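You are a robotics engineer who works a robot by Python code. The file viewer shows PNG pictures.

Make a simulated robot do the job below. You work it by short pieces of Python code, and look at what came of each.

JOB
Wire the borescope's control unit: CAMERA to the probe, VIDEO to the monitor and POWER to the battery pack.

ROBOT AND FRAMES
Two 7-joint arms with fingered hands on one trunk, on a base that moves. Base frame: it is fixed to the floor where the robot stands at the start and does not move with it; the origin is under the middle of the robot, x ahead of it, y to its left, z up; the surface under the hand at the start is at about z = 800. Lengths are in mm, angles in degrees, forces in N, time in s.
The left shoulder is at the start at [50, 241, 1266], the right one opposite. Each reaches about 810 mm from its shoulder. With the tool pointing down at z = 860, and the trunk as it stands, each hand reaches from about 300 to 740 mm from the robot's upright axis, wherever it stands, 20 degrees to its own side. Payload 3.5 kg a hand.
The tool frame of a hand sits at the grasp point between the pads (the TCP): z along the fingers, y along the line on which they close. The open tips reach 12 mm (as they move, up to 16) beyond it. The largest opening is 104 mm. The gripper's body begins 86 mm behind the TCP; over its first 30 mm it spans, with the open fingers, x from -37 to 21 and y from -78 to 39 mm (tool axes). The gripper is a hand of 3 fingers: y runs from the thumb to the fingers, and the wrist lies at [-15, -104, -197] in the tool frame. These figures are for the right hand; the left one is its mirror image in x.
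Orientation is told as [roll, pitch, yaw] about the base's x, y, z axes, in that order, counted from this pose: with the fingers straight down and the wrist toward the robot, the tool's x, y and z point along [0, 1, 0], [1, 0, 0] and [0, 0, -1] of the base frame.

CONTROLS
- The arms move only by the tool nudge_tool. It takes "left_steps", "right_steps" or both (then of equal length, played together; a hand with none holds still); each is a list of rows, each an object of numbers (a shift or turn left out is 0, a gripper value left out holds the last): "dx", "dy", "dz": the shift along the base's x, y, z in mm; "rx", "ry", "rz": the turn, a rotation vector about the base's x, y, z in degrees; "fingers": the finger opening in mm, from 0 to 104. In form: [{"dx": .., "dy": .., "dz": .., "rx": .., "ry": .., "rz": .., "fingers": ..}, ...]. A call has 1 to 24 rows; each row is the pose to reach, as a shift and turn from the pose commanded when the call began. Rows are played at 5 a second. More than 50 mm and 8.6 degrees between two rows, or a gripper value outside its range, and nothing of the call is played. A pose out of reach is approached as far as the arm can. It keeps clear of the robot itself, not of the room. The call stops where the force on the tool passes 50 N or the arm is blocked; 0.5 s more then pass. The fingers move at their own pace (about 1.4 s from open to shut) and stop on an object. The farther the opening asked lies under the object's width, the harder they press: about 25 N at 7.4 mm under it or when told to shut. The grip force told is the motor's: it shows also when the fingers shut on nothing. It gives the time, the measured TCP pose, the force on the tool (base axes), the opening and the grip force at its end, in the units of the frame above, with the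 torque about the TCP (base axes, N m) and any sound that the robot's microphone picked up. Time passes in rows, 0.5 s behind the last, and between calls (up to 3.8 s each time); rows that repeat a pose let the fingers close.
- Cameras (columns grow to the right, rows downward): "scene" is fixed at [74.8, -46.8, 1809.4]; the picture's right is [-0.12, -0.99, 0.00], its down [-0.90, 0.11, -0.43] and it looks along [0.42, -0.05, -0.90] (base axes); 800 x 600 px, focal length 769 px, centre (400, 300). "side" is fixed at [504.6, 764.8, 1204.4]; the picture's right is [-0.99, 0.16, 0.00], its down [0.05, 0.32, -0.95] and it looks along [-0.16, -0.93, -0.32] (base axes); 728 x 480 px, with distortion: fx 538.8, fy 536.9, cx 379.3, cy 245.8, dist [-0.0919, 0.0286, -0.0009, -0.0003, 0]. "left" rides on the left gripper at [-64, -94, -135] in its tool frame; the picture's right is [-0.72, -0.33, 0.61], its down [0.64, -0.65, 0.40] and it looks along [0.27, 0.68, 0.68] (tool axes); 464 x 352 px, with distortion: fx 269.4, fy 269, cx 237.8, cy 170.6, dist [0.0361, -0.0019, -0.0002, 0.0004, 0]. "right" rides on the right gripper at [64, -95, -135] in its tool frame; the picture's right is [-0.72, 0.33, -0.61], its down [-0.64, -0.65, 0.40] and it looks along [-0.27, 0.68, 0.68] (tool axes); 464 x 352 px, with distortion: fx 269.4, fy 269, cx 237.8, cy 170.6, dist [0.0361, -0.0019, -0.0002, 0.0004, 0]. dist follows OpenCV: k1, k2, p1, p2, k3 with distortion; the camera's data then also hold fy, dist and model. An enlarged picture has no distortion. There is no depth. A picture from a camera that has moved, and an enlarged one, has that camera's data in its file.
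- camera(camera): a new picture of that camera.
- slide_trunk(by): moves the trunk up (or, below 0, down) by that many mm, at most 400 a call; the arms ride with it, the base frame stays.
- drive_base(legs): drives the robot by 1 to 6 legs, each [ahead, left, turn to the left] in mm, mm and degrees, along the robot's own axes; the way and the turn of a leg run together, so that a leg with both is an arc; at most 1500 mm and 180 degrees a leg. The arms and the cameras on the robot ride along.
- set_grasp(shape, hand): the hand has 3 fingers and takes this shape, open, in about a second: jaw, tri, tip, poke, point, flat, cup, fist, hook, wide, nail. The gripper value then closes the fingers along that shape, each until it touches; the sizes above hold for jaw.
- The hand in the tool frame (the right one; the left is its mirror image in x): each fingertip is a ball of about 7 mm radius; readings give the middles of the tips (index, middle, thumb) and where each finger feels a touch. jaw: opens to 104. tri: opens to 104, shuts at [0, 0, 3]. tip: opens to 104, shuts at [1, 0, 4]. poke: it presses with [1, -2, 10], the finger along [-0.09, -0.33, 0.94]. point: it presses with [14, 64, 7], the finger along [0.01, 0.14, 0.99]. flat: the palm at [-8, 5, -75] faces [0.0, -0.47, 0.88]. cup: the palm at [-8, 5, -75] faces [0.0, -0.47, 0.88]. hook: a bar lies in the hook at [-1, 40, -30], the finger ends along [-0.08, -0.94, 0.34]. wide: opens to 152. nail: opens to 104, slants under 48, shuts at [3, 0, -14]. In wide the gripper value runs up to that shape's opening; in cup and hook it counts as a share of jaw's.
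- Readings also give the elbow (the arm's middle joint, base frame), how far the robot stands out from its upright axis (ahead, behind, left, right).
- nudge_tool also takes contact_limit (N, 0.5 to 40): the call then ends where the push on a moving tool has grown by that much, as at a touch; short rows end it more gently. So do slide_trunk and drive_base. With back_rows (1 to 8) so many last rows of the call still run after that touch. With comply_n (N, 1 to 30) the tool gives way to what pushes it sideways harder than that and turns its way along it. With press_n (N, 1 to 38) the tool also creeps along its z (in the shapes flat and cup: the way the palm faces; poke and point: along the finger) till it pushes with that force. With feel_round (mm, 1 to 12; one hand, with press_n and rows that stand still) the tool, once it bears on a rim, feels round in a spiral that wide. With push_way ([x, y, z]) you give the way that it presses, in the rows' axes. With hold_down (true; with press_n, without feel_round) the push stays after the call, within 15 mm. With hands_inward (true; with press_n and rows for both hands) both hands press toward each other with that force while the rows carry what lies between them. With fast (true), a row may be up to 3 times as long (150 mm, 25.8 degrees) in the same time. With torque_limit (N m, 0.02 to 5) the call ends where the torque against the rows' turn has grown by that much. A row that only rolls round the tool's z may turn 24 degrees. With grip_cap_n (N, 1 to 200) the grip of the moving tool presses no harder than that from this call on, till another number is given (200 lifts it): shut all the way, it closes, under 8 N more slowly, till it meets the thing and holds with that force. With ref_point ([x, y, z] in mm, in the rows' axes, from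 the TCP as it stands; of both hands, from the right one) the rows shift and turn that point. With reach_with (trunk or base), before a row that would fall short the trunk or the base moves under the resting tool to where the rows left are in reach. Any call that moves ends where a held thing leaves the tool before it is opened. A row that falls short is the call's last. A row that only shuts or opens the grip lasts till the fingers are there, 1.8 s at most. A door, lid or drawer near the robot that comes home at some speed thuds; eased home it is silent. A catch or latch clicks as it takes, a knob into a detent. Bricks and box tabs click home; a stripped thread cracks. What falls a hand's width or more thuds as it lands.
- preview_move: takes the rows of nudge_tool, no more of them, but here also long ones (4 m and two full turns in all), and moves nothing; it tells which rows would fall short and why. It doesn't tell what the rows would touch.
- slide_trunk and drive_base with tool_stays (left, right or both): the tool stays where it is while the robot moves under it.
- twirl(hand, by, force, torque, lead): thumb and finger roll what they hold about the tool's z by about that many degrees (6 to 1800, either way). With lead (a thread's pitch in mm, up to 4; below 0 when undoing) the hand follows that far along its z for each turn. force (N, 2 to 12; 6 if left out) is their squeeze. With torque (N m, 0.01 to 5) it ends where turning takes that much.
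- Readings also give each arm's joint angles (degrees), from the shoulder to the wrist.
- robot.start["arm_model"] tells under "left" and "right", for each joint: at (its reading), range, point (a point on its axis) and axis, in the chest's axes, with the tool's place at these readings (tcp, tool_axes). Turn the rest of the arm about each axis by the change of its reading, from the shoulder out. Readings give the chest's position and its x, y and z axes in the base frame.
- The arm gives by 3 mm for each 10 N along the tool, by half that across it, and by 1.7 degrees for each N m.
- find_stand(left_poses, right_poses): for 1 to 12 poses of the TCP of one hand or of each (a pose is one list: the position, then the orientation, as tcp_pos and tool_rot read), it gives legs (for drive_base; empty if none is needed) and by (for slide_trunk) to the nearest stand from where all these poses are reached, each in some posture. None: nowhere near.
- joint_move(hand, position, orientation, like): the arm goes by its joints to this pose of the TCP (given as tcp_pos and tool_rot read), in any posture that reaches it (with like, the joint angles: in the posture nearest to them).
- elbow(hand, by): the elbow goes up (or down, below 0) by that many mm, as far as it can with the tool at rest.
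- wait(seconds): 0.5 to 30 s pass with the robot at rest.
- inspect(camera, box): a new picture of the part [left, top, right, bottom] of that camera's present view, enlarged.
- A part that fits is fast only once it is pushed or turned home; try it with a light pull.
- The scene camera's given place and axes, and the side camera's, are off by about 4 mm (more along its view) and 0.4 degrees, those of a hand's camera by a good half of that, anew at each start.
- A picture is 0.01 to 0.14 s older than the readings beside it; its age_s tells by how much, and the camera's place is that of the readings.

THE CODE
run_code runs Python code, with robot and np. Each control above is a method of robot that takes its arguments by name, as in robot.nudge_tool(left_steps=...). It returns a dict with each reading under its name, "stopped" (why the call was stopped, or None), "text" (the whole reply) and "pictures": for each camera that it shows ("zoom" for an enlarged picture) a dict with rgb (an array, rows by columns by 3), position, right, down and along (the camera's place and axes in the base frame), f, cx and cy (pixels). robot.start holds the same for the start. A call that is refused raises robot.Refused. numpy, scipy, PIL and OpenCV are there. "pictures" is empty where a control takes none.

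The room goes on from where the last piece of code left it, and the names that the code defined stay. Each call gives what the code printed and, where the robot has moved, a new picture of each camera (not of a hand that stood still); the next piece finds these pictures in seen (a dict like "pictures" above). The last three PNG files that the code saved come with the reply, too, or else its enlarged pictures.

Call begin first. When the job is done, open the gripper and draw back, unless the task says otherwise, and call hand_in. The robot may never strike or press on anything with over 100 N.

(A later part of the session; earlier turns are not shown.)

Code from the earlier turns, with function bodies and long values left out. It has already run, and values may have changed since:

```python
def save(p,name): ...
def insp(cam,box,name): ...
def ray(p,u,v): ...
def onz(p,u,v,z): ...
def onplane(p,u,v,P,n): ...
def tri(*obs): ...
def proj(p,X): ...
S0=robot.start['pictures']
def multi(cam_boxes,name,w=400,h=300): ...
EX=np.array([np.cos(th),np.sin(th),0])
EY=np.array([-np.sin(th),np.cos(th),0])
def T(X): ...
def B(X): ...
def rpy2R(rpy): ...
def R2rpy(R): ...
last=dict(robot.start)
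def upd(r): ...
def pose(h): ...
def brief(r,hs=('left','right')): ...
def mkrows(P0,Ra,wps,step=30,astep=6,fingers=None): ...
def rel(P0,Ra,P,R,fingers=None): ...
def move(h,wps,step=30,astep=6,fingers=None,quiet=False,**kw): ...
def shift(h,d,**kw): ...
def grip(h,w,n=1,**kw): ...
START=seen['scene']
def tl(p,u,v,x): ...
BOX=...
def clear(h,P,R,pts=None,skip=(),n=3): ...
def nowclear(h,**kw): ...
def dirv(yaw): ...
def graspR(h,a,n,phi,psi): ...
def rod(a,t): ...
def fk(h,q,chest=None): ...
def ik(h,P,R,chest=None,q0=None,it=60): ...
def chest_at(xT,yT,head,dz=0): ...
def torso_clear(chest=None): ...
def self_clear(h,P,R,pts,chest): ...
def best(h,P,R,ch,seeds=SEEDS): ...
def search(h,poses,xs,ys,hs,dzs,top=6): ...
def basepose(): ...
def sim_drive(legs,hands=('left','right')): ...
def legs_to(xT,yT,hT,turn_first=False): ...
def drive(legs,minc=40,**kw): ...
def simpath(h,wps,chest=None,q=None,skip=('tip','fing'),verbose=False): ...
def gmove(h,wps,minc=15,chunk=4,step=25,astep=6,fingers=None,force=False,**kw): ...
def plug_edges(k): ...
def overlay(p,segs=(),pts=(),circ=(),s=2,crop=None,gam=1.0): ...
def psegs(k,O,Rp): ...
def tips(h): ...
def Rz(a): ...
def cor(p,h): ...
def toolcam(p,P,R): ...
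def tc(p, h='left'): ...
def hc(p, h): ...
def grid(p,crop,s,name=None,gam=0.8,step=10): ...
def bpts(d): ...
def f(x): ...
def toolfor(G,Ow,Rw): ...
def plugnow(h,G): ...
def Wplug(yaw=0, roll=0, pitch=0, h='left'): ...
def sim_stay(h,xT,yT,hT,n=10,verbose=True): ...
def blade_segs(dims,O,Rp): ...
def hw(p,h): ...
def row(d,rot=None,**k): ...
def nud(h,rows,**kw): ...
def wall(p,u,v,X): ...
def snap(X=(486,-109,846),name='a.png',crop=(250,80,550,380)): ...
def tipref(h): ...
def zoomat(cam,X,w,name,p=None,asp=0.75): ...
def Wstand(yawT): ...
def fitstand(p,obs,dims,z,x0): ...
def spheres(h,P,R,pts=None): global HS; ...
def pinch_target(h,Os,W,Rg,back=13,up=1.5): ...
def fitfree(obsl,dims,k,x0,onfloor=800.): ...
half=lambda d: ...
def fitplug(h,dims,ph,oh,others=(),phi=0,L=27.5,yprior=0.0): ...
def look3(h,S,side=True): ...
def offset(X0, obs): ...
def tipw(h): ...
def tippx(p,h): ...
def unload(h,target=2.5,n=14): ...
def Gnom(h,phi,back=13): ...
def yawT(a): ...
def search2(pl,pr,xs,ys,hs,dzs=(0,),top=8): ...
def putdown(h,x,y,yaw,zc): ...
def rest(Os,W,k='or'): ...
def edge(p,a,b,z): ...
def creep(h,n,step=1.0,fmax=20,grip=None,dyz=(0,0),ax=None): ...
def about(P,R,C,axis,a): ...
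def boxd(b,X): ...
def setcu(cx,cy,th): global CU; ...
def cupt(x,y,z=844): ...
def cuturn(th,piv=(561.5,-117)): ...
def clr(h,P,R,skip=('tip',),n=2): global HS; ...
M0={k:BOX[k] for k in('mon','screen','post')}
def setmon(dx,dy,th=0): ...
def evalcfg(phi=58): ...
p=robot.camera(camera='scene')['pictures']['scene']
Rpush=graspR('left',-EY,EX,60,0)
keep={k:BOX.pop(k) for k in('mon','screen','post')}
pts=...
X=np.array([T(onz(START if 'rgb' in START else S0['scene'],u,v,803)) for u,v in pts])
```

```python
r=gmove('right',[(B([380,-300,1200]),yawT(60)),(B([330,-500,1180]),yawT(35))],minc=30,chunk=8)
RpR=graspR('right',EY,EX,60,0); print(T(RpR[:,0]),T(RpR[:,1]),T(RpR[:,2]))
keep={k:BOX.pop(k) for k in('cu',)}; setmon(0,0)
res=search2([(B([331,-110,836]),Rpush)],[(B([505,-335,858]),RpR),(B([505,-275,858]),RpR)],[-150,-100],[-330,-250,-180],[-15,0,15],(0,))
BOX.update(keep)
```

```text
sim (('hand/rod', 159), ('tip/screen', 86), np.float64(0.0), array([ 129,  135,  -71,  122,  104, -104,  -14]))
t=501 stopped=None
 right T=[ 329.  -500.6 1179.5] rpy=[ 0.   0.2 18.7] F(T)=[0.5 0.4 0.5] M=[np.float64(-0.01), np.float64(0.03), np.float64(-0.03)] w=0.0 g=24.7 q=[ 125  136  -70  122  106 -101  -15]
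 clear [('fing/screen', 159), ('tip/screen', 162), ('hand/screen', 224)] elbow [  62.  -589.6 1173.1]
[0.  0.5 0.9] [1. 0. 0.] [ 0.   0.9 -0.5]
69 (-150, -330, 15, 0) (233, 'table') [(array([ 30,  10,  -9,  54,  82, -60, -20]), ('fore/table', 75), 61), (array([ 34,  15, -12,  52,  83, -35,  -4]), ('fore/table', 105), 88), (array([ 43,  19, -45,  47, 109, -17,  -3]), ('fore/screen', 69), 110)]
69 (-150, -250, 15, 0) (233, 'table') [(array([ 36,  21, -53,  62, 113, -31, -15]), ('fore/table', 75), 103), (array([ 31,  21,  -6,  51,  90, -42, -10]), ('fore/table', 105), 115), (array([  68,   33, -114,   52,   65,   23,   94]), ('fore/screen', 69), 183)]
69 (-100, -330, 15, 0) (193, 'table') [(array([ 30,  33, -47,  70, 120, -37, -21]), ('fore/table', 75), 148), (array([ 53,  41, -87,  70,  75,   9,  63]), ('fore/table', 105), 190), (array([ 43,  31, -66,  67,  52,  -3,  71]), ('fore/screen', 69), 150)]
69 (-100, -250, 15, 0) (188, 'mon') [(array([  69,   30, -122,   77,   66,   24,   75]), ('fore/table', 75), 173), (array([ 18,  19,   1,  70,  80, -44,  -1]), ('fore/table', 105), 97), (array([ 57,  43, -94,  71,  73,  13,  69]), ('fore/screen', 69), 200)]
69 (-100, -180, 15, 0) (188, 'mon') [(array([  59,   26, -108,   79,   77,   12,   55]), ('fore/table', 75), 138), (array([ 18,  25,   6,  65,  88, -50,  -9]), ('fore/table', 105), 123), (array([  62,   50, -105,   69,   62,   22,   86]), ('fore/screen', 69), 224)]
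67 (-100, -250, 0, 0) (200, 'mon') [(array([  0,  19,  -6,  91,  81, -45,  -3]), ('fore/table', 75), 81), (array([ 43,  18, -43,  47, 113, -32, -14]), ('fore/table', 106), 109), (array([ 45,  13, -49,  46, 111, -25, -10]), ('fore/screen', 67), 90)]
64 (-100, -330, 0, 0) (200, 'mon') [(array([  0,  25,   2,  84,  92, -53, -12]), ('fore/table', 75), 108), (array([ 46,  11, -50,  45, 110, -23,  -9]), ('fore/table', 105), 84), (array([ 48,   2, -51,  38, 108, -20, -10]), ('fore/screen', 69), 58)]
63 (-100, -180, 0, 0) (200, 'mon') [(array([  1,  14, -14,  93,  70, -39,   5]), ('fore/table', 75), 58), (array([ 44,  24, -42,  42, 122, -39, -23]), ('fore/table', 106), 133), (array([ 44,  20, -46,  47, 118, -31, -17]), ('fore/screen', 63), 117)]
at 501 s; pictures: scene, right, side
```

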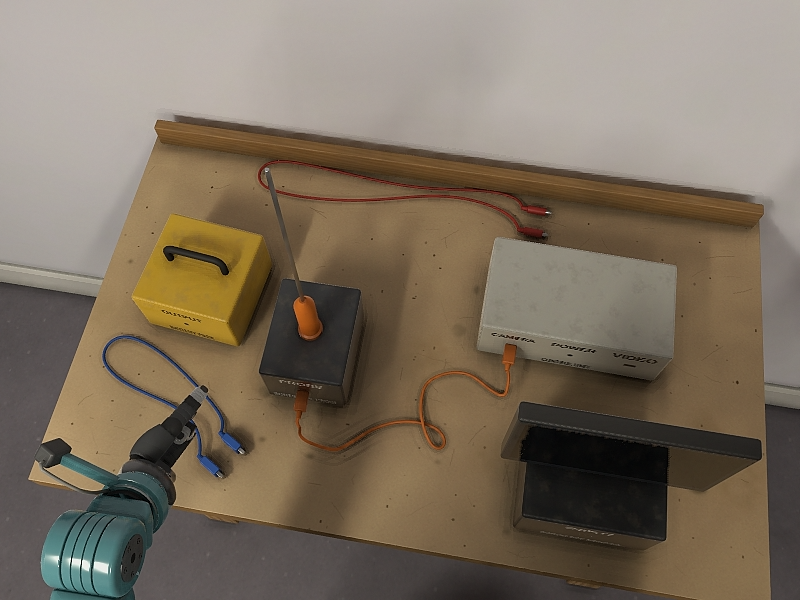

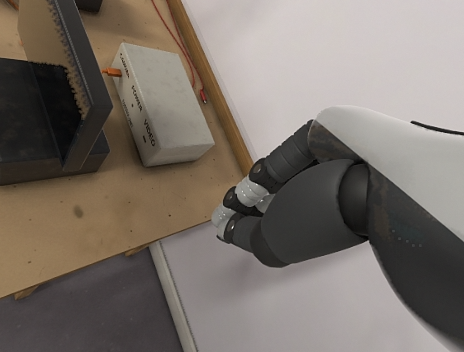

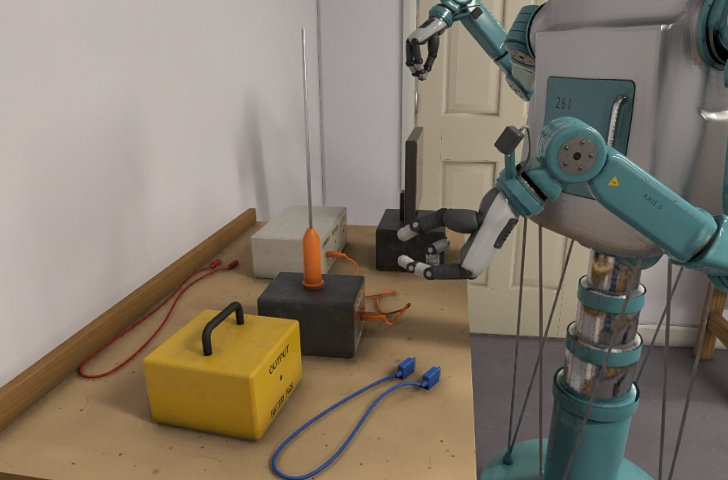

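```python
r=drive(legs_to(-100,-250,15),minc=40)
brief(last)
print(simpath('right',[(B([470,-450,1000]),RpR),(B([508,-345,858]),RpR),(B([508,-275,858]),RpR)],verbose=True))
```

```text
legs [[-94.2 -96.6   0. ]
 [  0.    0.  -15. ]] {'left': ('tip/screen', 98), 'right': ('fing/screen', 167), 'torso': ('mon', 153)}
base [-100.9 -252.3    0. ] 15.000000000000002 None
t=504 stopped=None
 left T=[360.    4.7 987.4] rpy=[-60.1  69.6  69.7] F(T)=[-1.1 -0.5 -0.5] M=[np.float64(0.01), np.float64(0.03), np.float64(-0.03)] w=17.7 g=0.0 q=[ 15  19 -16 120  28 -78 151]
 right T=[ 185.1 -721.9 1178.6] rpy=[-0.1  0.1  3.5] F(T)=[-0.4 -0.1 -1. ] M=[np.float64(-0.03), np.float64(-0.03), np.float64(0.0)] w=0.0 g=24.5 q=[ 125  136  -70  122  106 -101  -15]
[ 200.9 -706.8 1168.7] [125 135 -74 123 105 -97 -11] 0 ('upper/screen', 325) ('fing/screen', 358) [ -94.3 -739.8 1173.6]
[ 216.7 -691.7 1158.8] [126 134 -79 124 104 -94  -8] 0 ('upper/screen', 325) ('fing/screen', 338) [ -88.5 -741.6 1172.3]
[ 232.5 -676.6 1148.8] [126 133 -83 124 104 -90  -4] 0 ('upper/screen', 325) ('fing/screen', 319) [ -82.2 -743.4 1171.3]
[ 248.4 -661.5 1138.9] [127 132 -88 125 103 -86  -1] 0 ('upper/screen', 325) ('fing/screen', 300) [ -75.4 -745.4 1170.6]
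[ 264.2 -646.4 1129. ] [128 131 -92 125 103 -82   2] 0 ('upper/screen', 325) ('fing/screen', 282) [ -67.8 -747.5 1170.2]
[ 280.  -631.3 1119.1] [128 129 -97 124 102 -78   5] 0 ('hand/screen', 317) ('fing/screen', 265) [ -59.6 -749.6 1170.1]
[ 295.9 -616.2 1109.1] [ 129  128 -102  124  101  -73    8] 0 ('hand/screen', 301) ('fing/screen', 249) [ -50.5 -751.8 1170.3]
[ 311.7 -601.1 1099.2] [ 130  126 -107  123  101  -69   10] 0 ('hand/screen', 287) ('fing/screen', 233) [ -40.5 -754.  1171. ]
[ 327.5 -586.  1089.3] [ 130  124 -112  121  101  -64   12] 0 ('hand/screen', 273) ('tip/screen', 218) [ -29.5 -756.1 1172.1]
[ 343.4 -570.9 1079.4] [ 132  121 -118  120  101  -59   14] 0 ('hand/screen', 259) ('tip/screen', 203) [ -17.4 -758.  1173.8]
[ 359.2 -555.7 1069.5] [ 133  119 -123  118  101  -53   16] 0 ('hand/screen', 246) ('tip/screen', 190) [  -3.9 -759.7 1176.2]
[ 375.  -540.6 1059.5] [ 135  116 -129  116  103  -47   17] 0 ('hand/screen', 235) ('tip/screen', 178) [  11.  -761.1 1179.6]
[ 390.8 -525.5 1049.6] [ 137  113 -136  114  105  -41   17] 0 ('hand/screen', 224) ('tip/screen', 169) [  27.8 -761.9 1184.3]
[ 406.7 -510.4 1039.7] [ 141  109 -145  111  109  -35   16] 0 ('hand/screen', 215) ('tip/screen', 160) [  46.7 -761.8 1190.7]
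[ 422.5 -495.3 1029.8] [ 130   98 -145  108  130  -22    3] 0 ('cam/screen', 207) ('tip/screen', 152) [  78.9 -763.4 1230.8]
[ 438.3 -480.2 1019.8] [ 122   90 -145  105  161  -15  -22] 2 ('cam/screen', 193) ('tip/screen', 147) [ 111.1 -755.7 1251.8]
[ 454.2 -465.1 1009.9] [ 31  84 -52 101 161 -15 -22] 0 ('cam/screen', 181) ('tip/screen', 145) [ 124.2 -748.2 1225.7]
[ 470. -450. 1000.] [ 32  79 -52  97 161 -16 -21] 0 ('cam/screen', 170) ('tip/screen', 147) [ 135.6 -738.4 1201. ]
[ 474.8 -436.9  982.2] [ 33  75 -54  95 159 -15 -21] 0 ('cam/screen', 154) ('tip/screen', 143) [ 143.4 -730.1 1184.6]
[ 479.5 -423.8  964.5] [ 34  71 -55  92 157 -14 -21] 0 ('cam/screen', 141) ('tip/cu', 125) [ 150.9 -720.4 1168.7]
[ 484.3 -410.6  946.8] [ 34  67 -56  89 156 -13 -22] 0 ('cam/screen', 129) ('tip/cu', 104) [ 157.9 -709.5 1152.9]
[ 489.  -397.5  929. ] [ 34  63 -57  86 155 -13 -23] 0 ('cam/screen', 118) ('tip/cu', 84) [ 164.3 -697.3 1137.3]
[ 493.8 -384.4  911.2] [ 34  59 -57  82 154 -13 -25] 0 ('cam/screen', 108) ('tip/cu', 64) [ 170.  -683.6 1121.8]
[ 498.5 -371.2  893.5] [ 34  55 -56  78 153 -13 -26] 0 ('cam/screen', 99) ('tip/cu', 47) [ 175.1 -668.4 1106.5]
[ 503.2 -358.1  875.8] [ 34  51 -56  74 153 -14 -28] 0 ('hand/table', 88) ('tip/cu', 33) [ 179.5 -651.4 1091.7]
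[ 508. -345.  858.] [ 34  46 -55  69 152 -16 -30] 0 ('hand/table', 70) ('tip/cu', 20) [ 183.5 -632.5 1077.5]
[ 508.  -321.7  858. ] [ 36  44 -58  69 151 -12 -29] 0 ('cam/screen', 68) ('tip/cu', -3) [ 189.6 -623.  1075.4]
[ 508.  -298.3  858. ] [ 38  42 -60  70 151  -9 -28] 0 ('hand/cu', 47) ('tip/cu', -27) [ 196.3 -612.4 1073.7]
[ 508. -275.  858.] [ 40  40 -63  70 150  -7 -27] 0 ('hand/cu', 24) ('tip/cu', -35) [ 203.4 -600.5 1072.3]
(('hand/cu', 24), ('tip/cu', -35), np.float64(1.6), array([ 40,  40, -63,  70, 150,  -7, -27]))
at 504 s; pictures: scene, right, left, side
```

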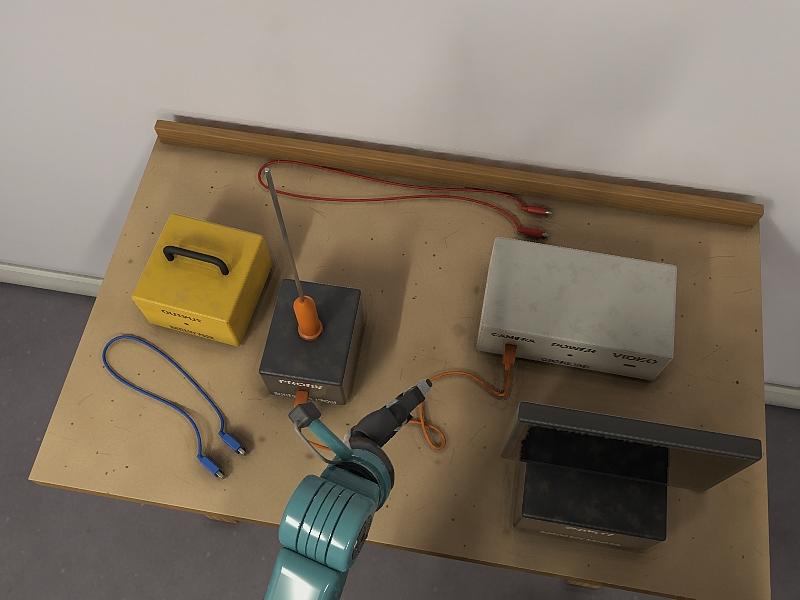

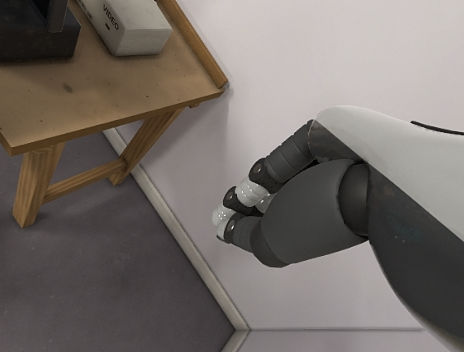

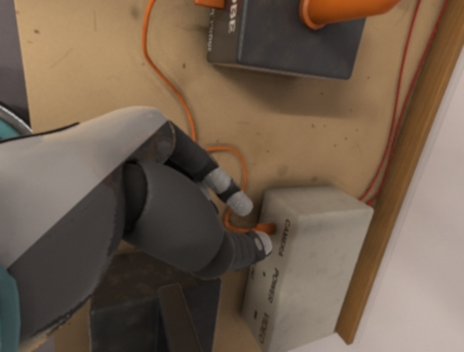

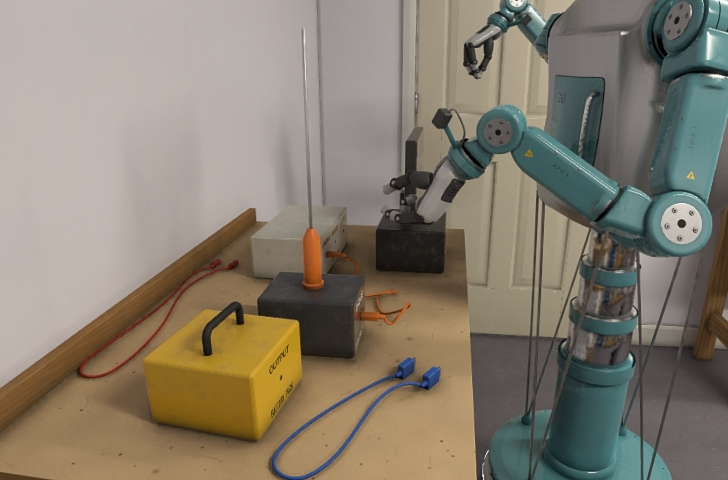

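```python
def jmove(h,P,R,like):
    q,e=ik(h,P,R,None,like,60); print('target q',np.round(q),e)
    q0=np.array(last[h+'_joint angles'],float); w=('',1e9)
    for s in np.linspace(0,1,25):
        p,r,pts,_=fk(h,q0+(q-q0)*s); c=clear(h,p,r,pts,n=1)[0]
        if c[1]<w[1]: w=c
    print('joint path',w)
    if w[1]<60 or e>2: print('NOT MOVED'); return
    r=upd(robot.joint_move(hand=h,position=[float(x) for x in P],orientation=[float(x) for x in R2rpy(R)],like=[float(x) for x in q])); brief(r,(h,)); return r
r=jmove('right',B([420,-560,1020]),RpR,[35,65,-50,90,110,-15,10])
if r: r=gmove('right',[(B([490,-400,930]),RpR),(B([508,-345,858]),RpR)],minc=30,chunk=5)
```

```text
target q [-42.  74.  28.  94. 152. -35. -18.] 0.21911860149963105
joint path ('tip/screen', 133)
t=509 stopped=None
 right T=[ 419.8 -560.  1019.7] rpy=[ 60.1   0.  -16.4] F(T)=[0.2 0.6 0.8] M=[np.float64(0.0), np.float64(0.01), np.float64(0.0)] w=0.0 g=24.8 q=[-36  71  26  94 144 -38 -13]
sim (('hand/table', 70), ('tip/cu', 20), np.float64(0.1), array([ 27,  41, -38,  68, 124, -21, -13]))
t=513 stopped=None
 right T=[ 506.5 -345.1  858.6] rpy=[ 60.2   0.  -16.8] F(T)=[ 0.8 -0.6 -0.1] M=[np.float64(-0.02), np.float64(-0.02), np.float64(0.02)] w=0.0 g=25.0 q=[ 25  40 -33  70 116 -23  -7]
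 clear [('tip/cu', 20), ('fing/cu', 26), ('tip/table', 41)] elbow [ 160.1 -616.5 1043.3]
at 513 s; pictures: scene, right, side
```

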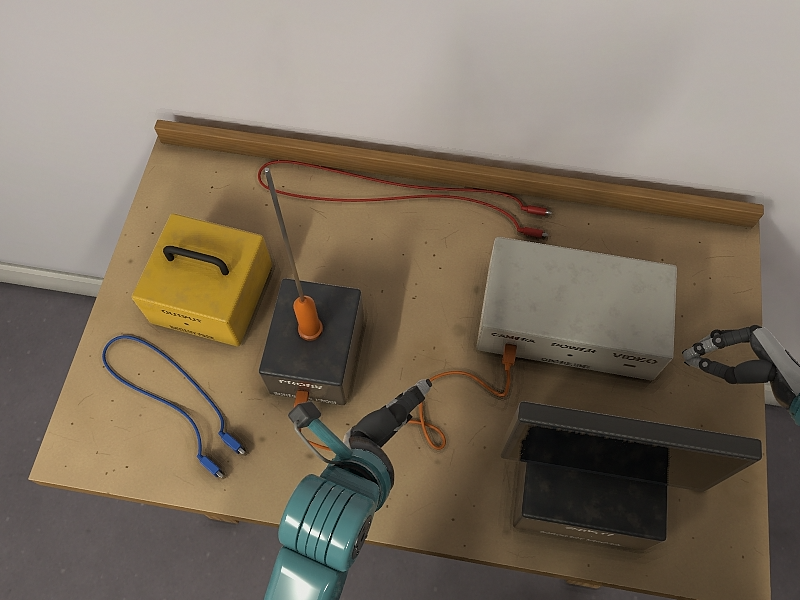

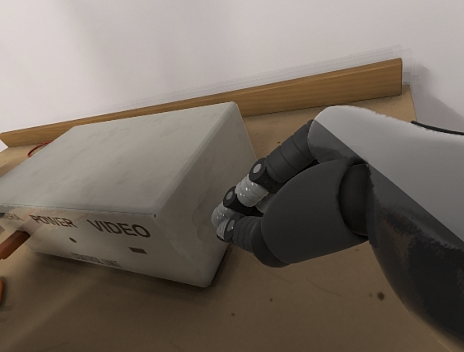

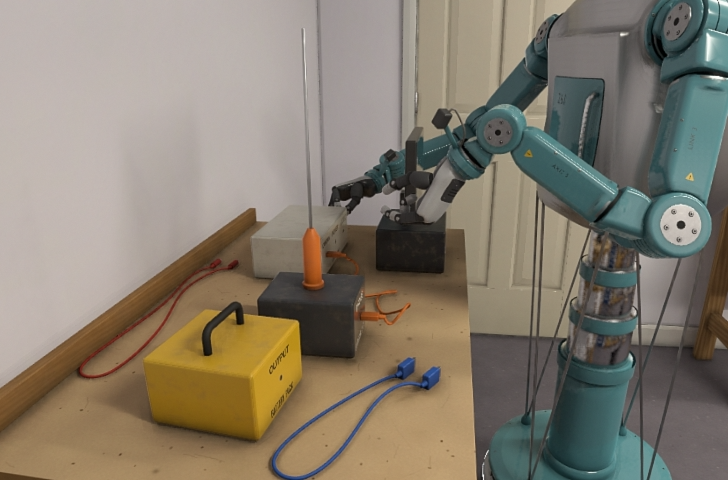

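```python
r=nud('right',[row([1,2*i,0]) for i in range(1,16)],contact_limit=3)
r=nud('right',[row([-0.42*s,0.9*s,0]) for s in np.arange(2,35,2.)],contact_limit=22)
pz=insp('scene',[440,200,720,410],'a.png')
```

```text
t=515 stopped=stopped in row 11 (right hand): the force on the tool changed by as much as was asked; the commanded pose now lies on the row's line, as far along as the tool got
 right T=[ 507.6 -329.   859.4] rpy=[ 60.1  -0.1 -16.7] F(T)=[-0.2 -0.6 -0.2] M=[np.float64(0.05), np.float64(0.01), np.float64(0.01)] w=0.0 g=25.0 q=[ 26  39 -36  70 113 -21  -4]
t=519 stopped=None
 right T=[ 497.8 -307.9  859.5] rpy=[ 59.9  -0.2 -17.2] F(T)=[  0.3 -16.3   0.6] M=[np.float64(0.06), np.float64(-0.05), np.float64(-0.04)] w=0.0 g=24.7 q=[ 27  40 -42  75 108 -14   5]
at 519 s; pictures: scene, right, side, a.png
```

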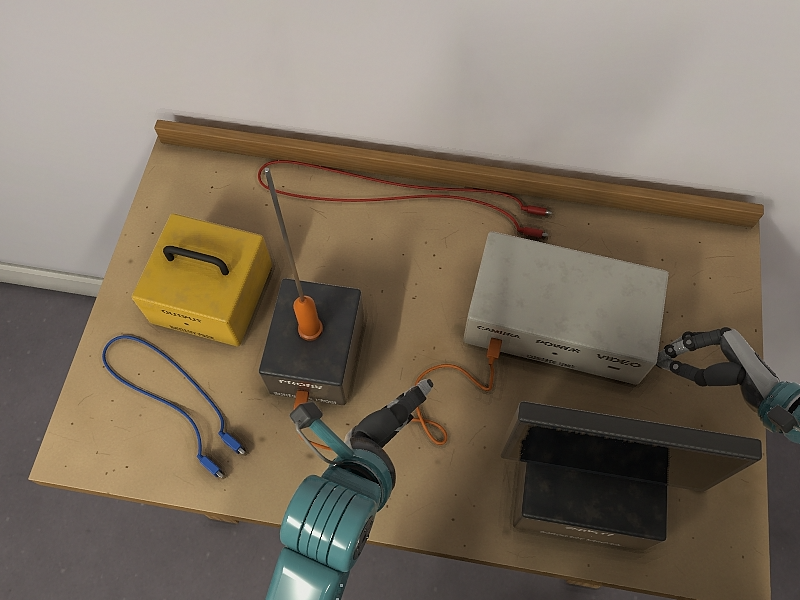

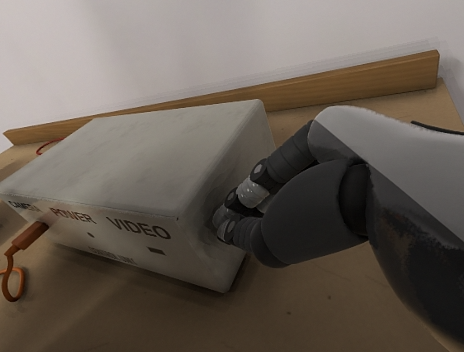

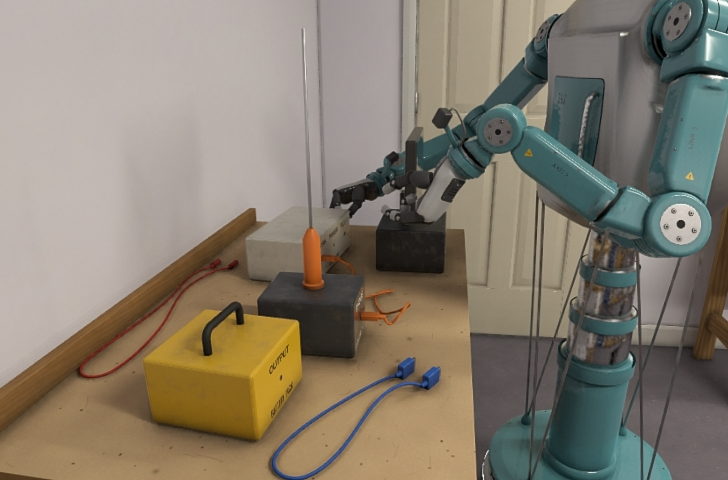

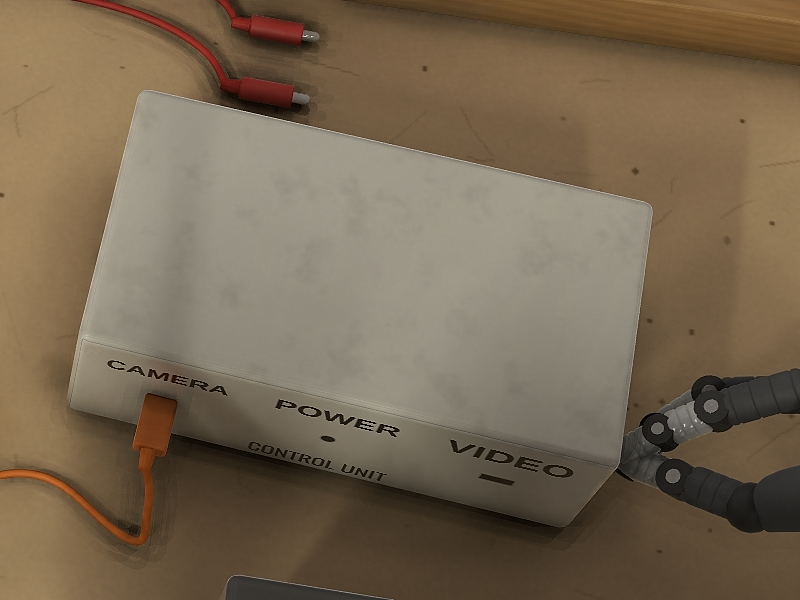

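```python
def fitcu(p,bl,br,fr):
    a,b,c=[T(onz(p,*q,888.5))[:2] for q in (bl,br,fr)]; d=a-b; th=np.degrees(np.arctan2(d[1],d[0]))-90
    cen=(a+c)/2; print('centre',cen,'turn %.1f'%th,'moved %.0f'%np.hypot(cen[0]-560,cen[1]+187),'size',np.linalg.norm(d).round(),np.linalg.norm(b-c).round()); return cen,th
fitcu(pz,(139,89),(654,203),(618,464))
r=nud('right',[row([-0.40*s,0.92*s,0]) for s in np.arange(2,33,2.)],contact_limit=15)
pz=insp('scene',[430,200,710,410],'a.png'); grid(pz,[0,0,800,600],1,'a.png')
```

```text
centre [ 558.2 -172.2] turn -5.0 moved 15 size 248.0 136.0
t=523 stopped=None
 right T=[ 484.5 -276.6  857.9] rpy=[ 59.7  -0.2 -17. ] F(T)=[ -0.9 -13.6  -0.7] M=[np.float64(0.0), np.float64(-0.01), np.float64(0.0)] w=0.0 g=24.9 q=[ 35  43 -58  78  99  -3  22]
at 523 s; pictures: scene, right, side, a.png
```

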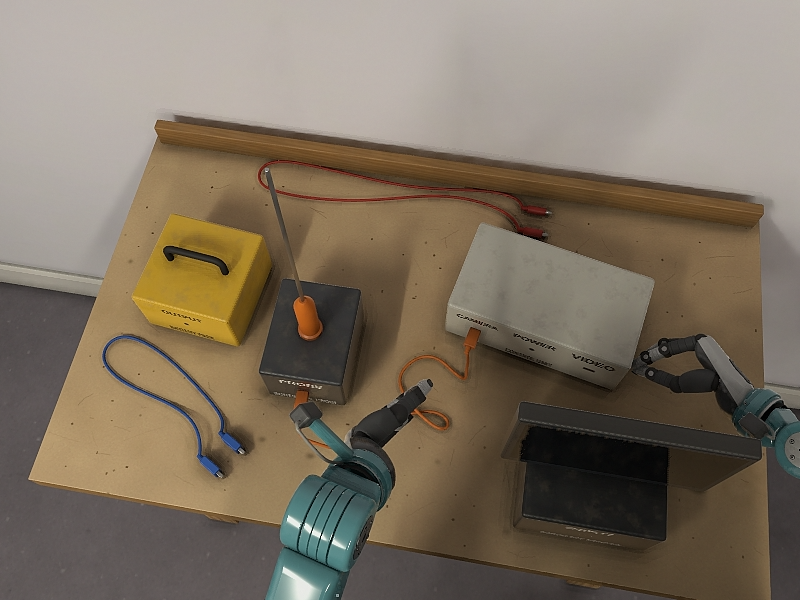

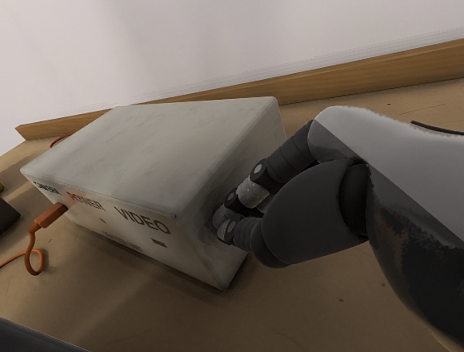

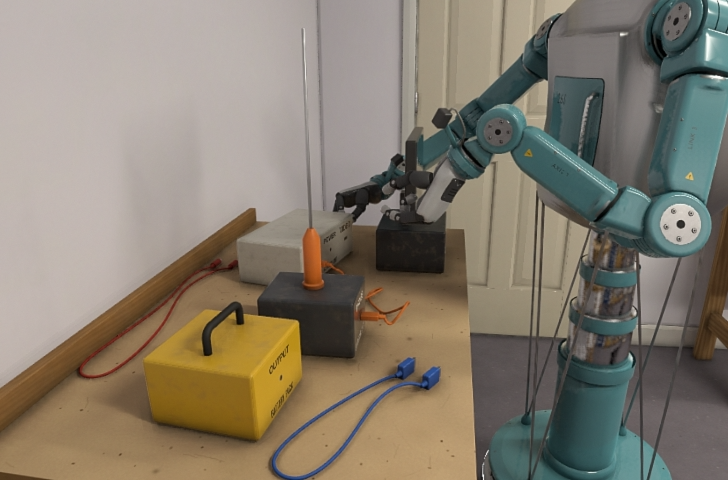

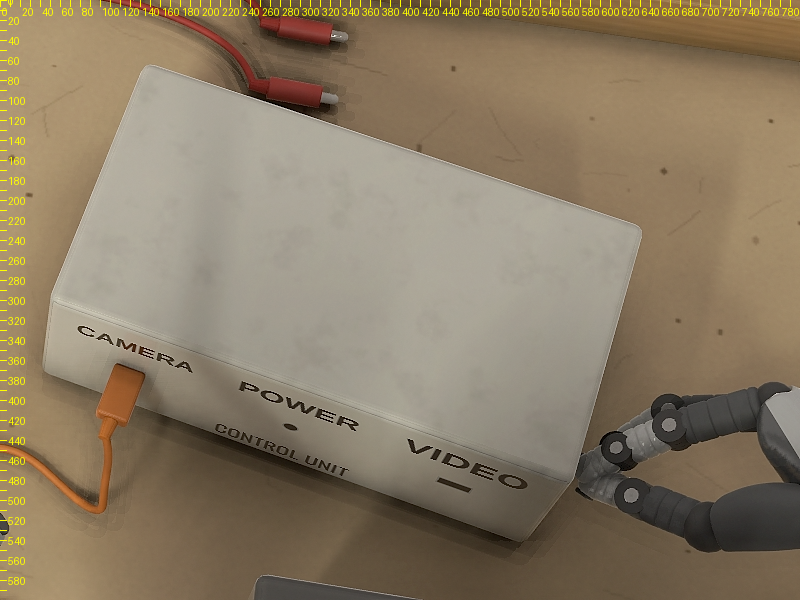

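```python
r=nud('right',[row([3,-d,0]) for d in (3,8,16,30)])
cen,th=fitcu(pz,(144,63),(643,229),(573,480))
setcu(cen[0]+1.5,cen[1],th)
r=gmove('right',[(B([490,-400,930]),RpR),(B([450,-560,1020]),RpR)],minc=20,chunk=5)
for md in (-75,-85,-95,-105):
    setmon(0,md); print('  ',md,[(phi,evalcfg(phi)) for phi in (56,62)])
setmon(0,0)
robot.set_grasp(shape='jaw',hand='left'); upd(grip('left',60))
P,R=pose('left')
print(simpath('left',[(B([335,-40,930]),Rpush),(B([331,-105,836]),Rpush)],verbose=True))
```

```text
t=524 stopped=None
 right T=[ 485.  -296.8  859.5] rpy=[ 59.9  -0.1 -16.8] F(T)=[ 0.1 -0.4  0.2] M=[np.float64(-0.01), np.float64(0.0), np.float64(-0.02)] w=0.0 g=25.0 q=[ 27  41 -45  78 105 -11   9]
centre [ 558.  -149.7] turn -12.0 moved 37 size 247.0 134.0
sim (('cam/screen', 46), ('tip/cu', 36), np.float64(0.0), array([-20,  72,  13,  88, 142, -40, -10]))
t=528 stopped=None
 right T=[ 450.4 -560.9 1021.6] rpy=[ 60.    0.  -16.8] F(T)=[-0.3  0.4  0.2] M=[np.float64(-0.02), np.float64(0.02), np.float64(0.0)] w=0.0 g=25.0 q=[-19  70  14  88 137 -41  -8]
 clear [('tip/screen', 221), ('tip/table', 225), ('fing/table', 231)] elbow [  69.4 -749.6 1165.8]
   -75 [(56, [('hand/screen', 12), ('fing/orcam', 31)]), (62, [('hand/screen', -1), ('fing/orcam', 37)])]
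   -85 [(56, [('hand/screen', 21), ('fing/orcam', 31)]), (62, [('hand/screen', 9), ('fing/orcam', 37)])]
   -95 [(56, [('hand/screen', 31), ('fing/orcam', 31)]), (62, [('hand/screen', 19), ('fing/orcam', 37)])]
   -105 [(56, [('hand/screen', 41), ('fing/orcam', 31)]), (62, [('hand/screen', 28), ('fing/orcam', 37)])]
[358.8   2.6 986.7] [ 14  20 -16 120  29 -74 147] 0 ('hand/screen', 123) ('fing/probe', 91) [-67. 107. 987.]
[357.6   0.6 984. ] [ 14  22 -17 119  30 -70 142] 0 ('hand/screen', 126) ('fing/probe', 89) [-73.7 113.7 988.7]
[356.5  -1.5 981.3] [ 13  24 -18 119  32 -66 138] 0 ('hand/probe', 126) ('fing/probe', 87) [-79.1 120.7 991.1]
[355.4  -3.5 978.6] [ 13  25 -18 118  34 -63 133] 0 ('hand/probe', 122) ('tip/screen', 85) [-83.9 127.8 993.9]
[354.2  -5.5 975.9] [ 12  27 -19 117  36 -59 129] 0 ('hand/probe', 118) ('tip/screen', 82) [-87.7 135.  997.2]
[353.1  -7.6 973.2] [ 12  29 -20 116  38 -55 124] 0 ('hand/probe', 114) ('tip/screen', 80) [ -90.5  142.4 1000.9]
[352.   -9.6 970.5] [ 12  31 -21 114  40 -51 119] 0 ('hand/probe', 110) ('tip/screen', 78) [ -92.3  149.9 1005.1]
[350.8 -11.6 967.8] [ 13  32 -23 113  43 -48 113] 0 ('hand/probe', 107) ('tip/screen', 75) [ -93.   157.6 1009.8]
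[349.7 -13.6 965.1] [ 14  34 -25 112  46 -44 108] 0 ('hand/probe', 104) ('tip/screen', 73) [ -92.7  165.3 1014.9]
[348.6 -15.7 962.4] [ 15  36 -26 110  49 -41 102] 0 ('hand/probe', 101) ('tip/screen', 71) [ -91.4  172.9 1020.4]
[347.4 -17.7 959.7] [ 16  37 -29 109  53 -38  96] 0 ('hand/probe', 98) ('tip/screen', 69) [ -89.1  180.4 1026.3]
[346.3 -19.7 957. ] [ 17  39 -31 107  57 -35  89] 0 ('hand/probe', 96) ('tip/screen', 67) [ -85.9  187.5 1032.3]
[345.2 -21.8 954.3] [ 19  41 -34 105  62 -32  82] 0 ('hand/probe', 93) ('tip/screen', 65) [ -82.   194.  1038.4]
[344.  -23.8 951.6] [ 21  42 -36 104  67 -30  74] 0 ('hand/probe', 92) ('tip/screen', 64) [ -77.5  199.5 1044.1]
[342.9 -25.8 948.9] [ 23  43 -38 102  73 -29  65] 0 ('hand/probe', 90) ('tip/screen', 62) [ -72.7  203.5 1048.8]
[341.8 -27.8 946.2] [ 24  43 -40 100  79 -28  55] 0 ('hand/probe', 89) ('tip/screen', 60) [ -68.1  205.7 1051.8]
[340.7 -29.9 943.5] [ 26  43 -41  98  84 -29  46] 0 ('hand/probe', 89) ('tip/screen', 59) [ -63.8  205.8 1052.9]
[339.5 -31.9 940.8] [ 26  42 -41  97  89 -30  37] 0 ('hand/probe', 88) ('tip/screen', 57) [ -59.8  204.2 1052.4]
[338.4 -33.9 938.1] [ 27  41 -41  95  92 -32  29] 0 ('hand/probe', 89) ('tip/screen', 56) [ -55.7  201.8 1051.1]
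[337.3 -35.9 935.4] [ 28  40 -40  94  95 -34  22] 0 ('hand/probe', 89) ('tip/screen', 53) [ -51.5  199.  1049.6]
[336.1 -38.  932.7] [ 28  39 -40  92  97 -36  15] 0 ('hand/probe', 90) ('tip/screen', 50) [ -46.9  196.2 1048.4]
[335. -40. 930.] [ 29  38 -40  91  98 -39   9] 0 ('hand/probe', 92) ('tip/screen', 47) [ -42.3  193.5 1047.4]
[334.2 -53.  911.2] [ 28  36 -41  89  98 -37   7] 0 ('hand/probe', 87) ('tip/screen', 34) [ -41.1  182.9 1038.6]
[333.4 -66.  892.4] [ 27  34 -41  86  97 -36   4] 0 ('hand/probe', 85) ('tip/screen', 26) [ -39.8  171.5 1029.9]
[332.6 -79.  873.6] [ 26  31 -42  84  97 -35   2] 0 ('hand/screen', 79) ('tip/screen', 31) [ -38.2  159.  1021.5]
[331.8 -92.  854.8] [ 25  28 -42  81  98 -34  -2] 0 ('hand/table', 66) ('tip/mon', 31) [ -36.4  145.6 1013.5]
[ 331. -105.  836.] [ 24  25 -42  77  98 -33  -6] 0 ('hand/table', 48) ('tip/mon', 18) [ -34.1  131.1 1006. ]
(('hand/table', 48), ('tip/mon', 18), np.float64(0.5), array([ 24,  25, -42,  77,  98, -33,  -6]))
at 531 s; pictures: scene, right, left, side
```

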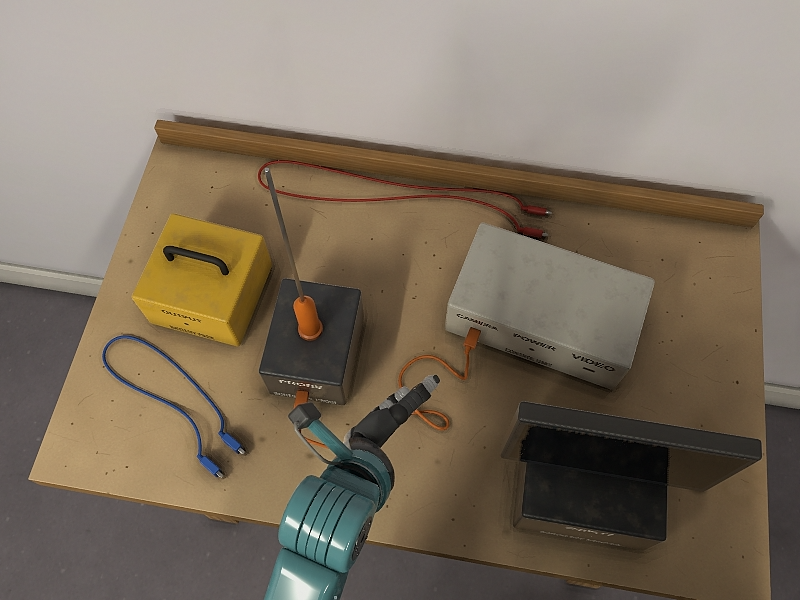

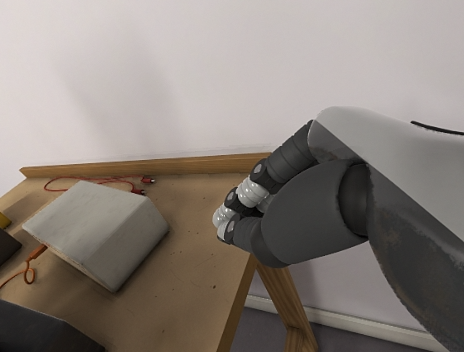

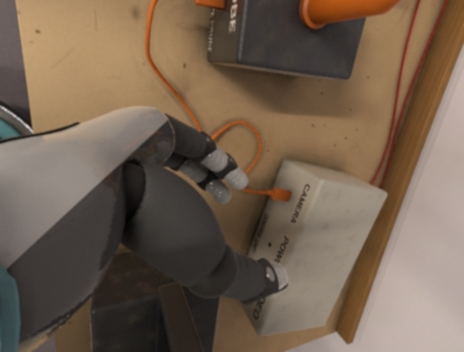

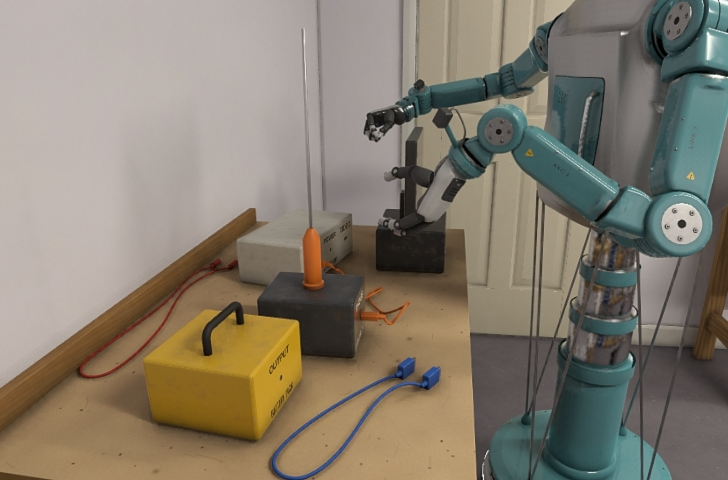

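```python
r=gmove('left',[(B([335,-40,930]),Rpush),(B([331,-80,865]),Rpush),(B([331,-105,844]),Rpush)],minc=20,chunk=6)
r=nud('left',[row([0,-2*i,0]) for i in range(1,17)],contact_limit=3)
pa=zoomat('scene',B([331,-120,850]),150,'a.png')
```

```text
sim (('hand/screen', 56), ('tip/mon', 18), np.float64(0.5), array([ 24,  26, -43,  79,  97, -33,  -3]))
t=538 stopped=None
 left T=[ 329.  -106.6  841.8] rpy=[-59.9   0.  -16.6] F(T)=[ 0.2  0.2 -0.1] M=[np.float64(0.02), np.float64(0.01), np.float64(-0.01)] w=59.9 g=0.1 q=[ 24  26 -42  80  96 -33  -3]
 clear [('tip/mon', 16), ('fing/mon', 23), ('tip/table', 26)] elbow [ -37.   134.5 1005.8]
t=540 stopped=stopped in row 11 (left hand): the force on the tool changed by as much as was asked; the commanded pose now lies on the row's line, as far along as the tool got
 left T=[ 329.6 -122.1  842.5] rpy=[-59.9   0.  -16.6] F(T)=[-0.4  0.4 -0.3] M=[np.float64(0.02), np.float64(-0.03), np.float64(0.01)] w=59.7 g=0.1 q=[ 24  25 -43  81  92 -32   0]
   left_touch [[-9.9, 39.1, 12.3], None, None]
at 540 s; pictures: scene, left, side, a.png
```

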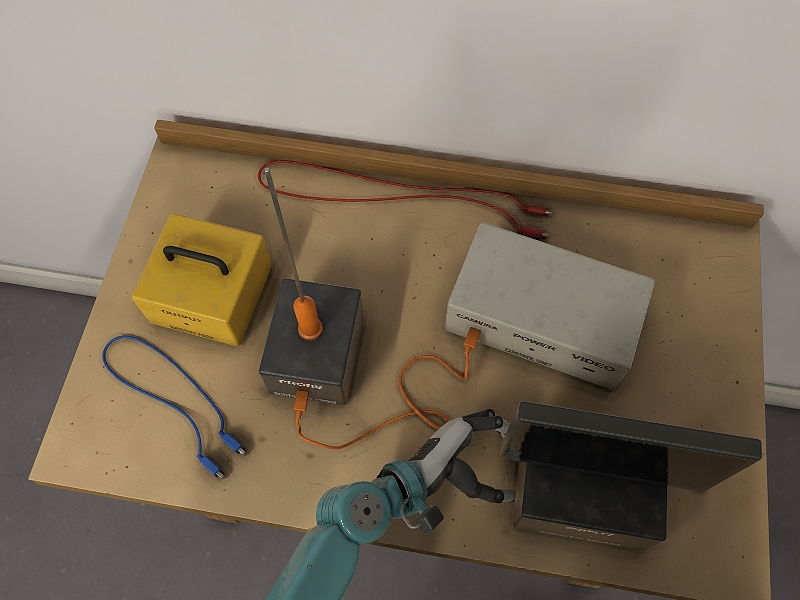

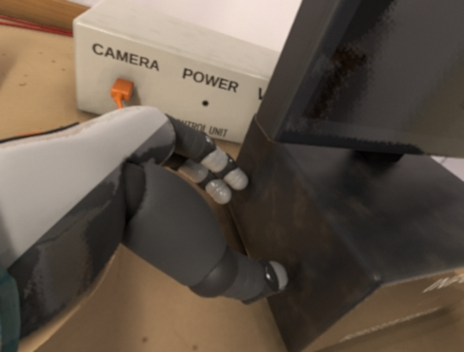

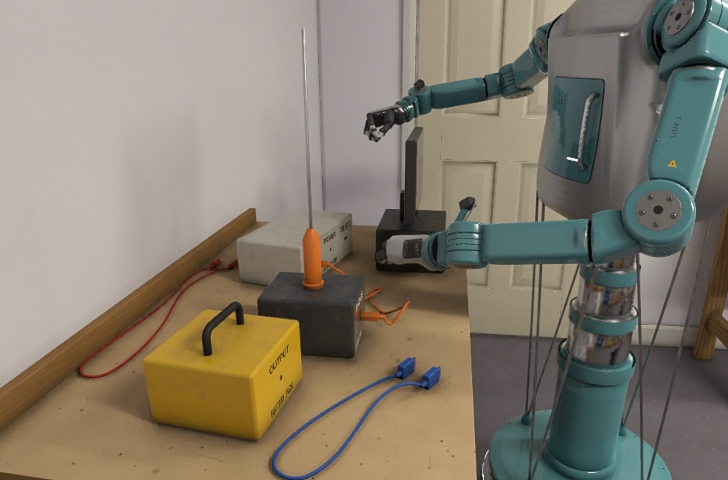

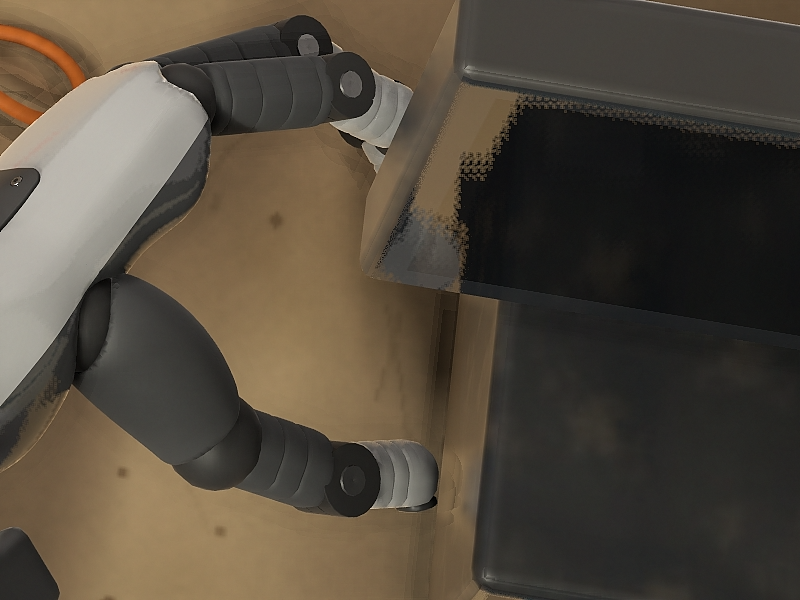

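```python
r=nud('left',[row([0,-1.0*i,0],[0,0,0.75*i]) for i in range(1,5)],contact_limit=8)
r=nud('left',[row([0,-1.5*i,0]) for i in range(1,19)],contact_limit=24)
```

```text
t=542 stopped=None
 left T=[ 329.2 -123.6  843.4] rpy=[-59.8   0.1 -13.8] F(T)=[-0.4  6.7  1. ] M=[np.float64(0.0), np.float64(0.05), np.float64(-0.2)] w=59.9 g=0.1 q=[ 23  26 -44  83  88 -28   6]
   left_touch [None, None, [-1.7, -42.5, 11.2]]
t=546 stopped=None
 left T=[ 329.9 -145.7  842.6] rpy=[-59.5  -0.2 -13.5] F(T)=[-0.7 14.  -2. ] M=[np.float64(0.0), np.float64(-0.11), np.float64(-0.13)] w=58.9 g=0.2 q=[ 22  24 -46  84  82 -26  12]
   left_touch [[-10.2, 40.4, 10.7], None, [-3.8, -41.9, 11.7]]
at 546 s; pictures: scene, left, side
```

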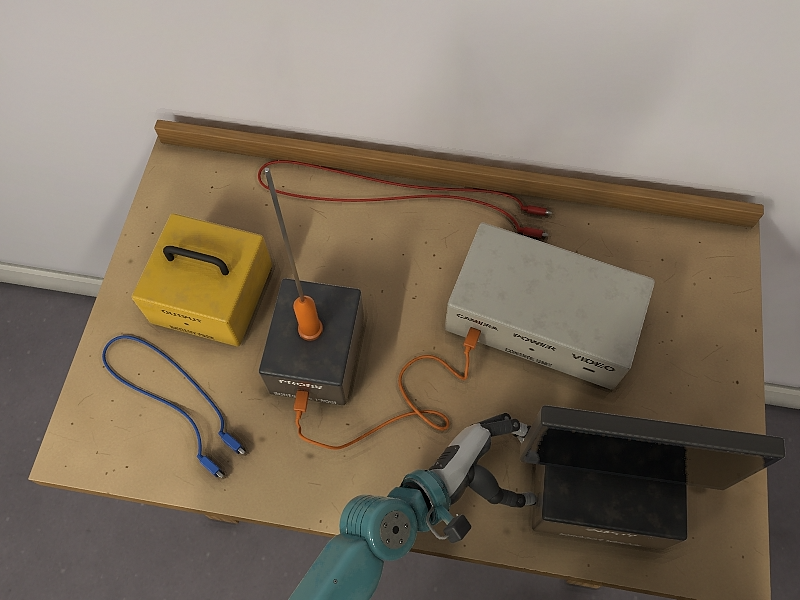

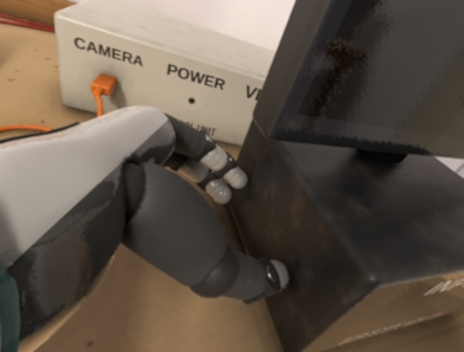

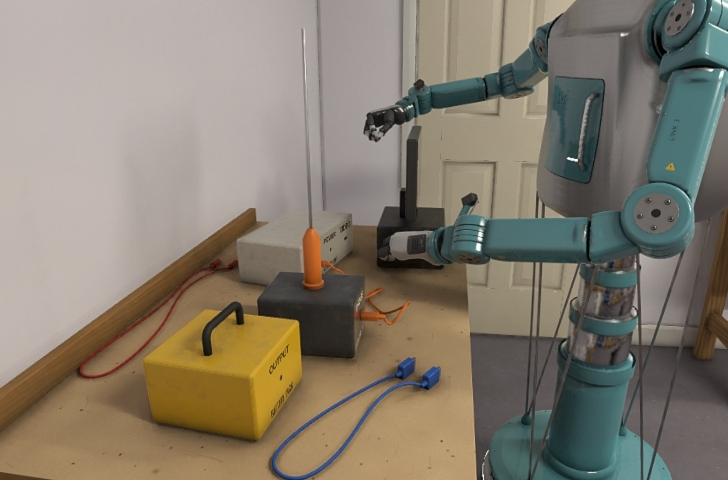

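```python
r=nud('left',[row([0,-3.2*i,0],[0,0,-0.08*i]) for i in range(1,25)],contact_limit=12)
r=nud('left',[row([0,d,0]) for d in (4,10,20,35,50)])
pz=insp('scene',[560,390,800,570],'a.png'); grid(pz,[0,0,800,600],1,'a.png',0.6)
```

```text
t=551 stopped=None
 left T=[ 331.9 -219.6  842.7] rpy=[-59.8  -0.1 -14.9] F(T)=[ 0.3 18.   0.5] M=[np.float64(-0.04), np.float64(0.08), np.float64(0.12)] w=60.9 g=0.1 q=[ 23  15 -49  82  66 -24  23]
   left_touch [[-10.8, 39.4, 10.9], None, [-4.2, -43.4, 11.6]]
t=553 stopped=None
 left T=[ 328.8 -181.4  843.4] rpy=[-59.9  -0.1 -15.5] F(T)=[-0.1  0.9 -0.3] M=[np.float64(0.0), np.float64(0.0), np.float64(-0.02)] w=60.9 g=0.0 q=[ 23  20 -48  83  78 -26  14]
at 553 s; pictures: scene, left, side, a.png
```

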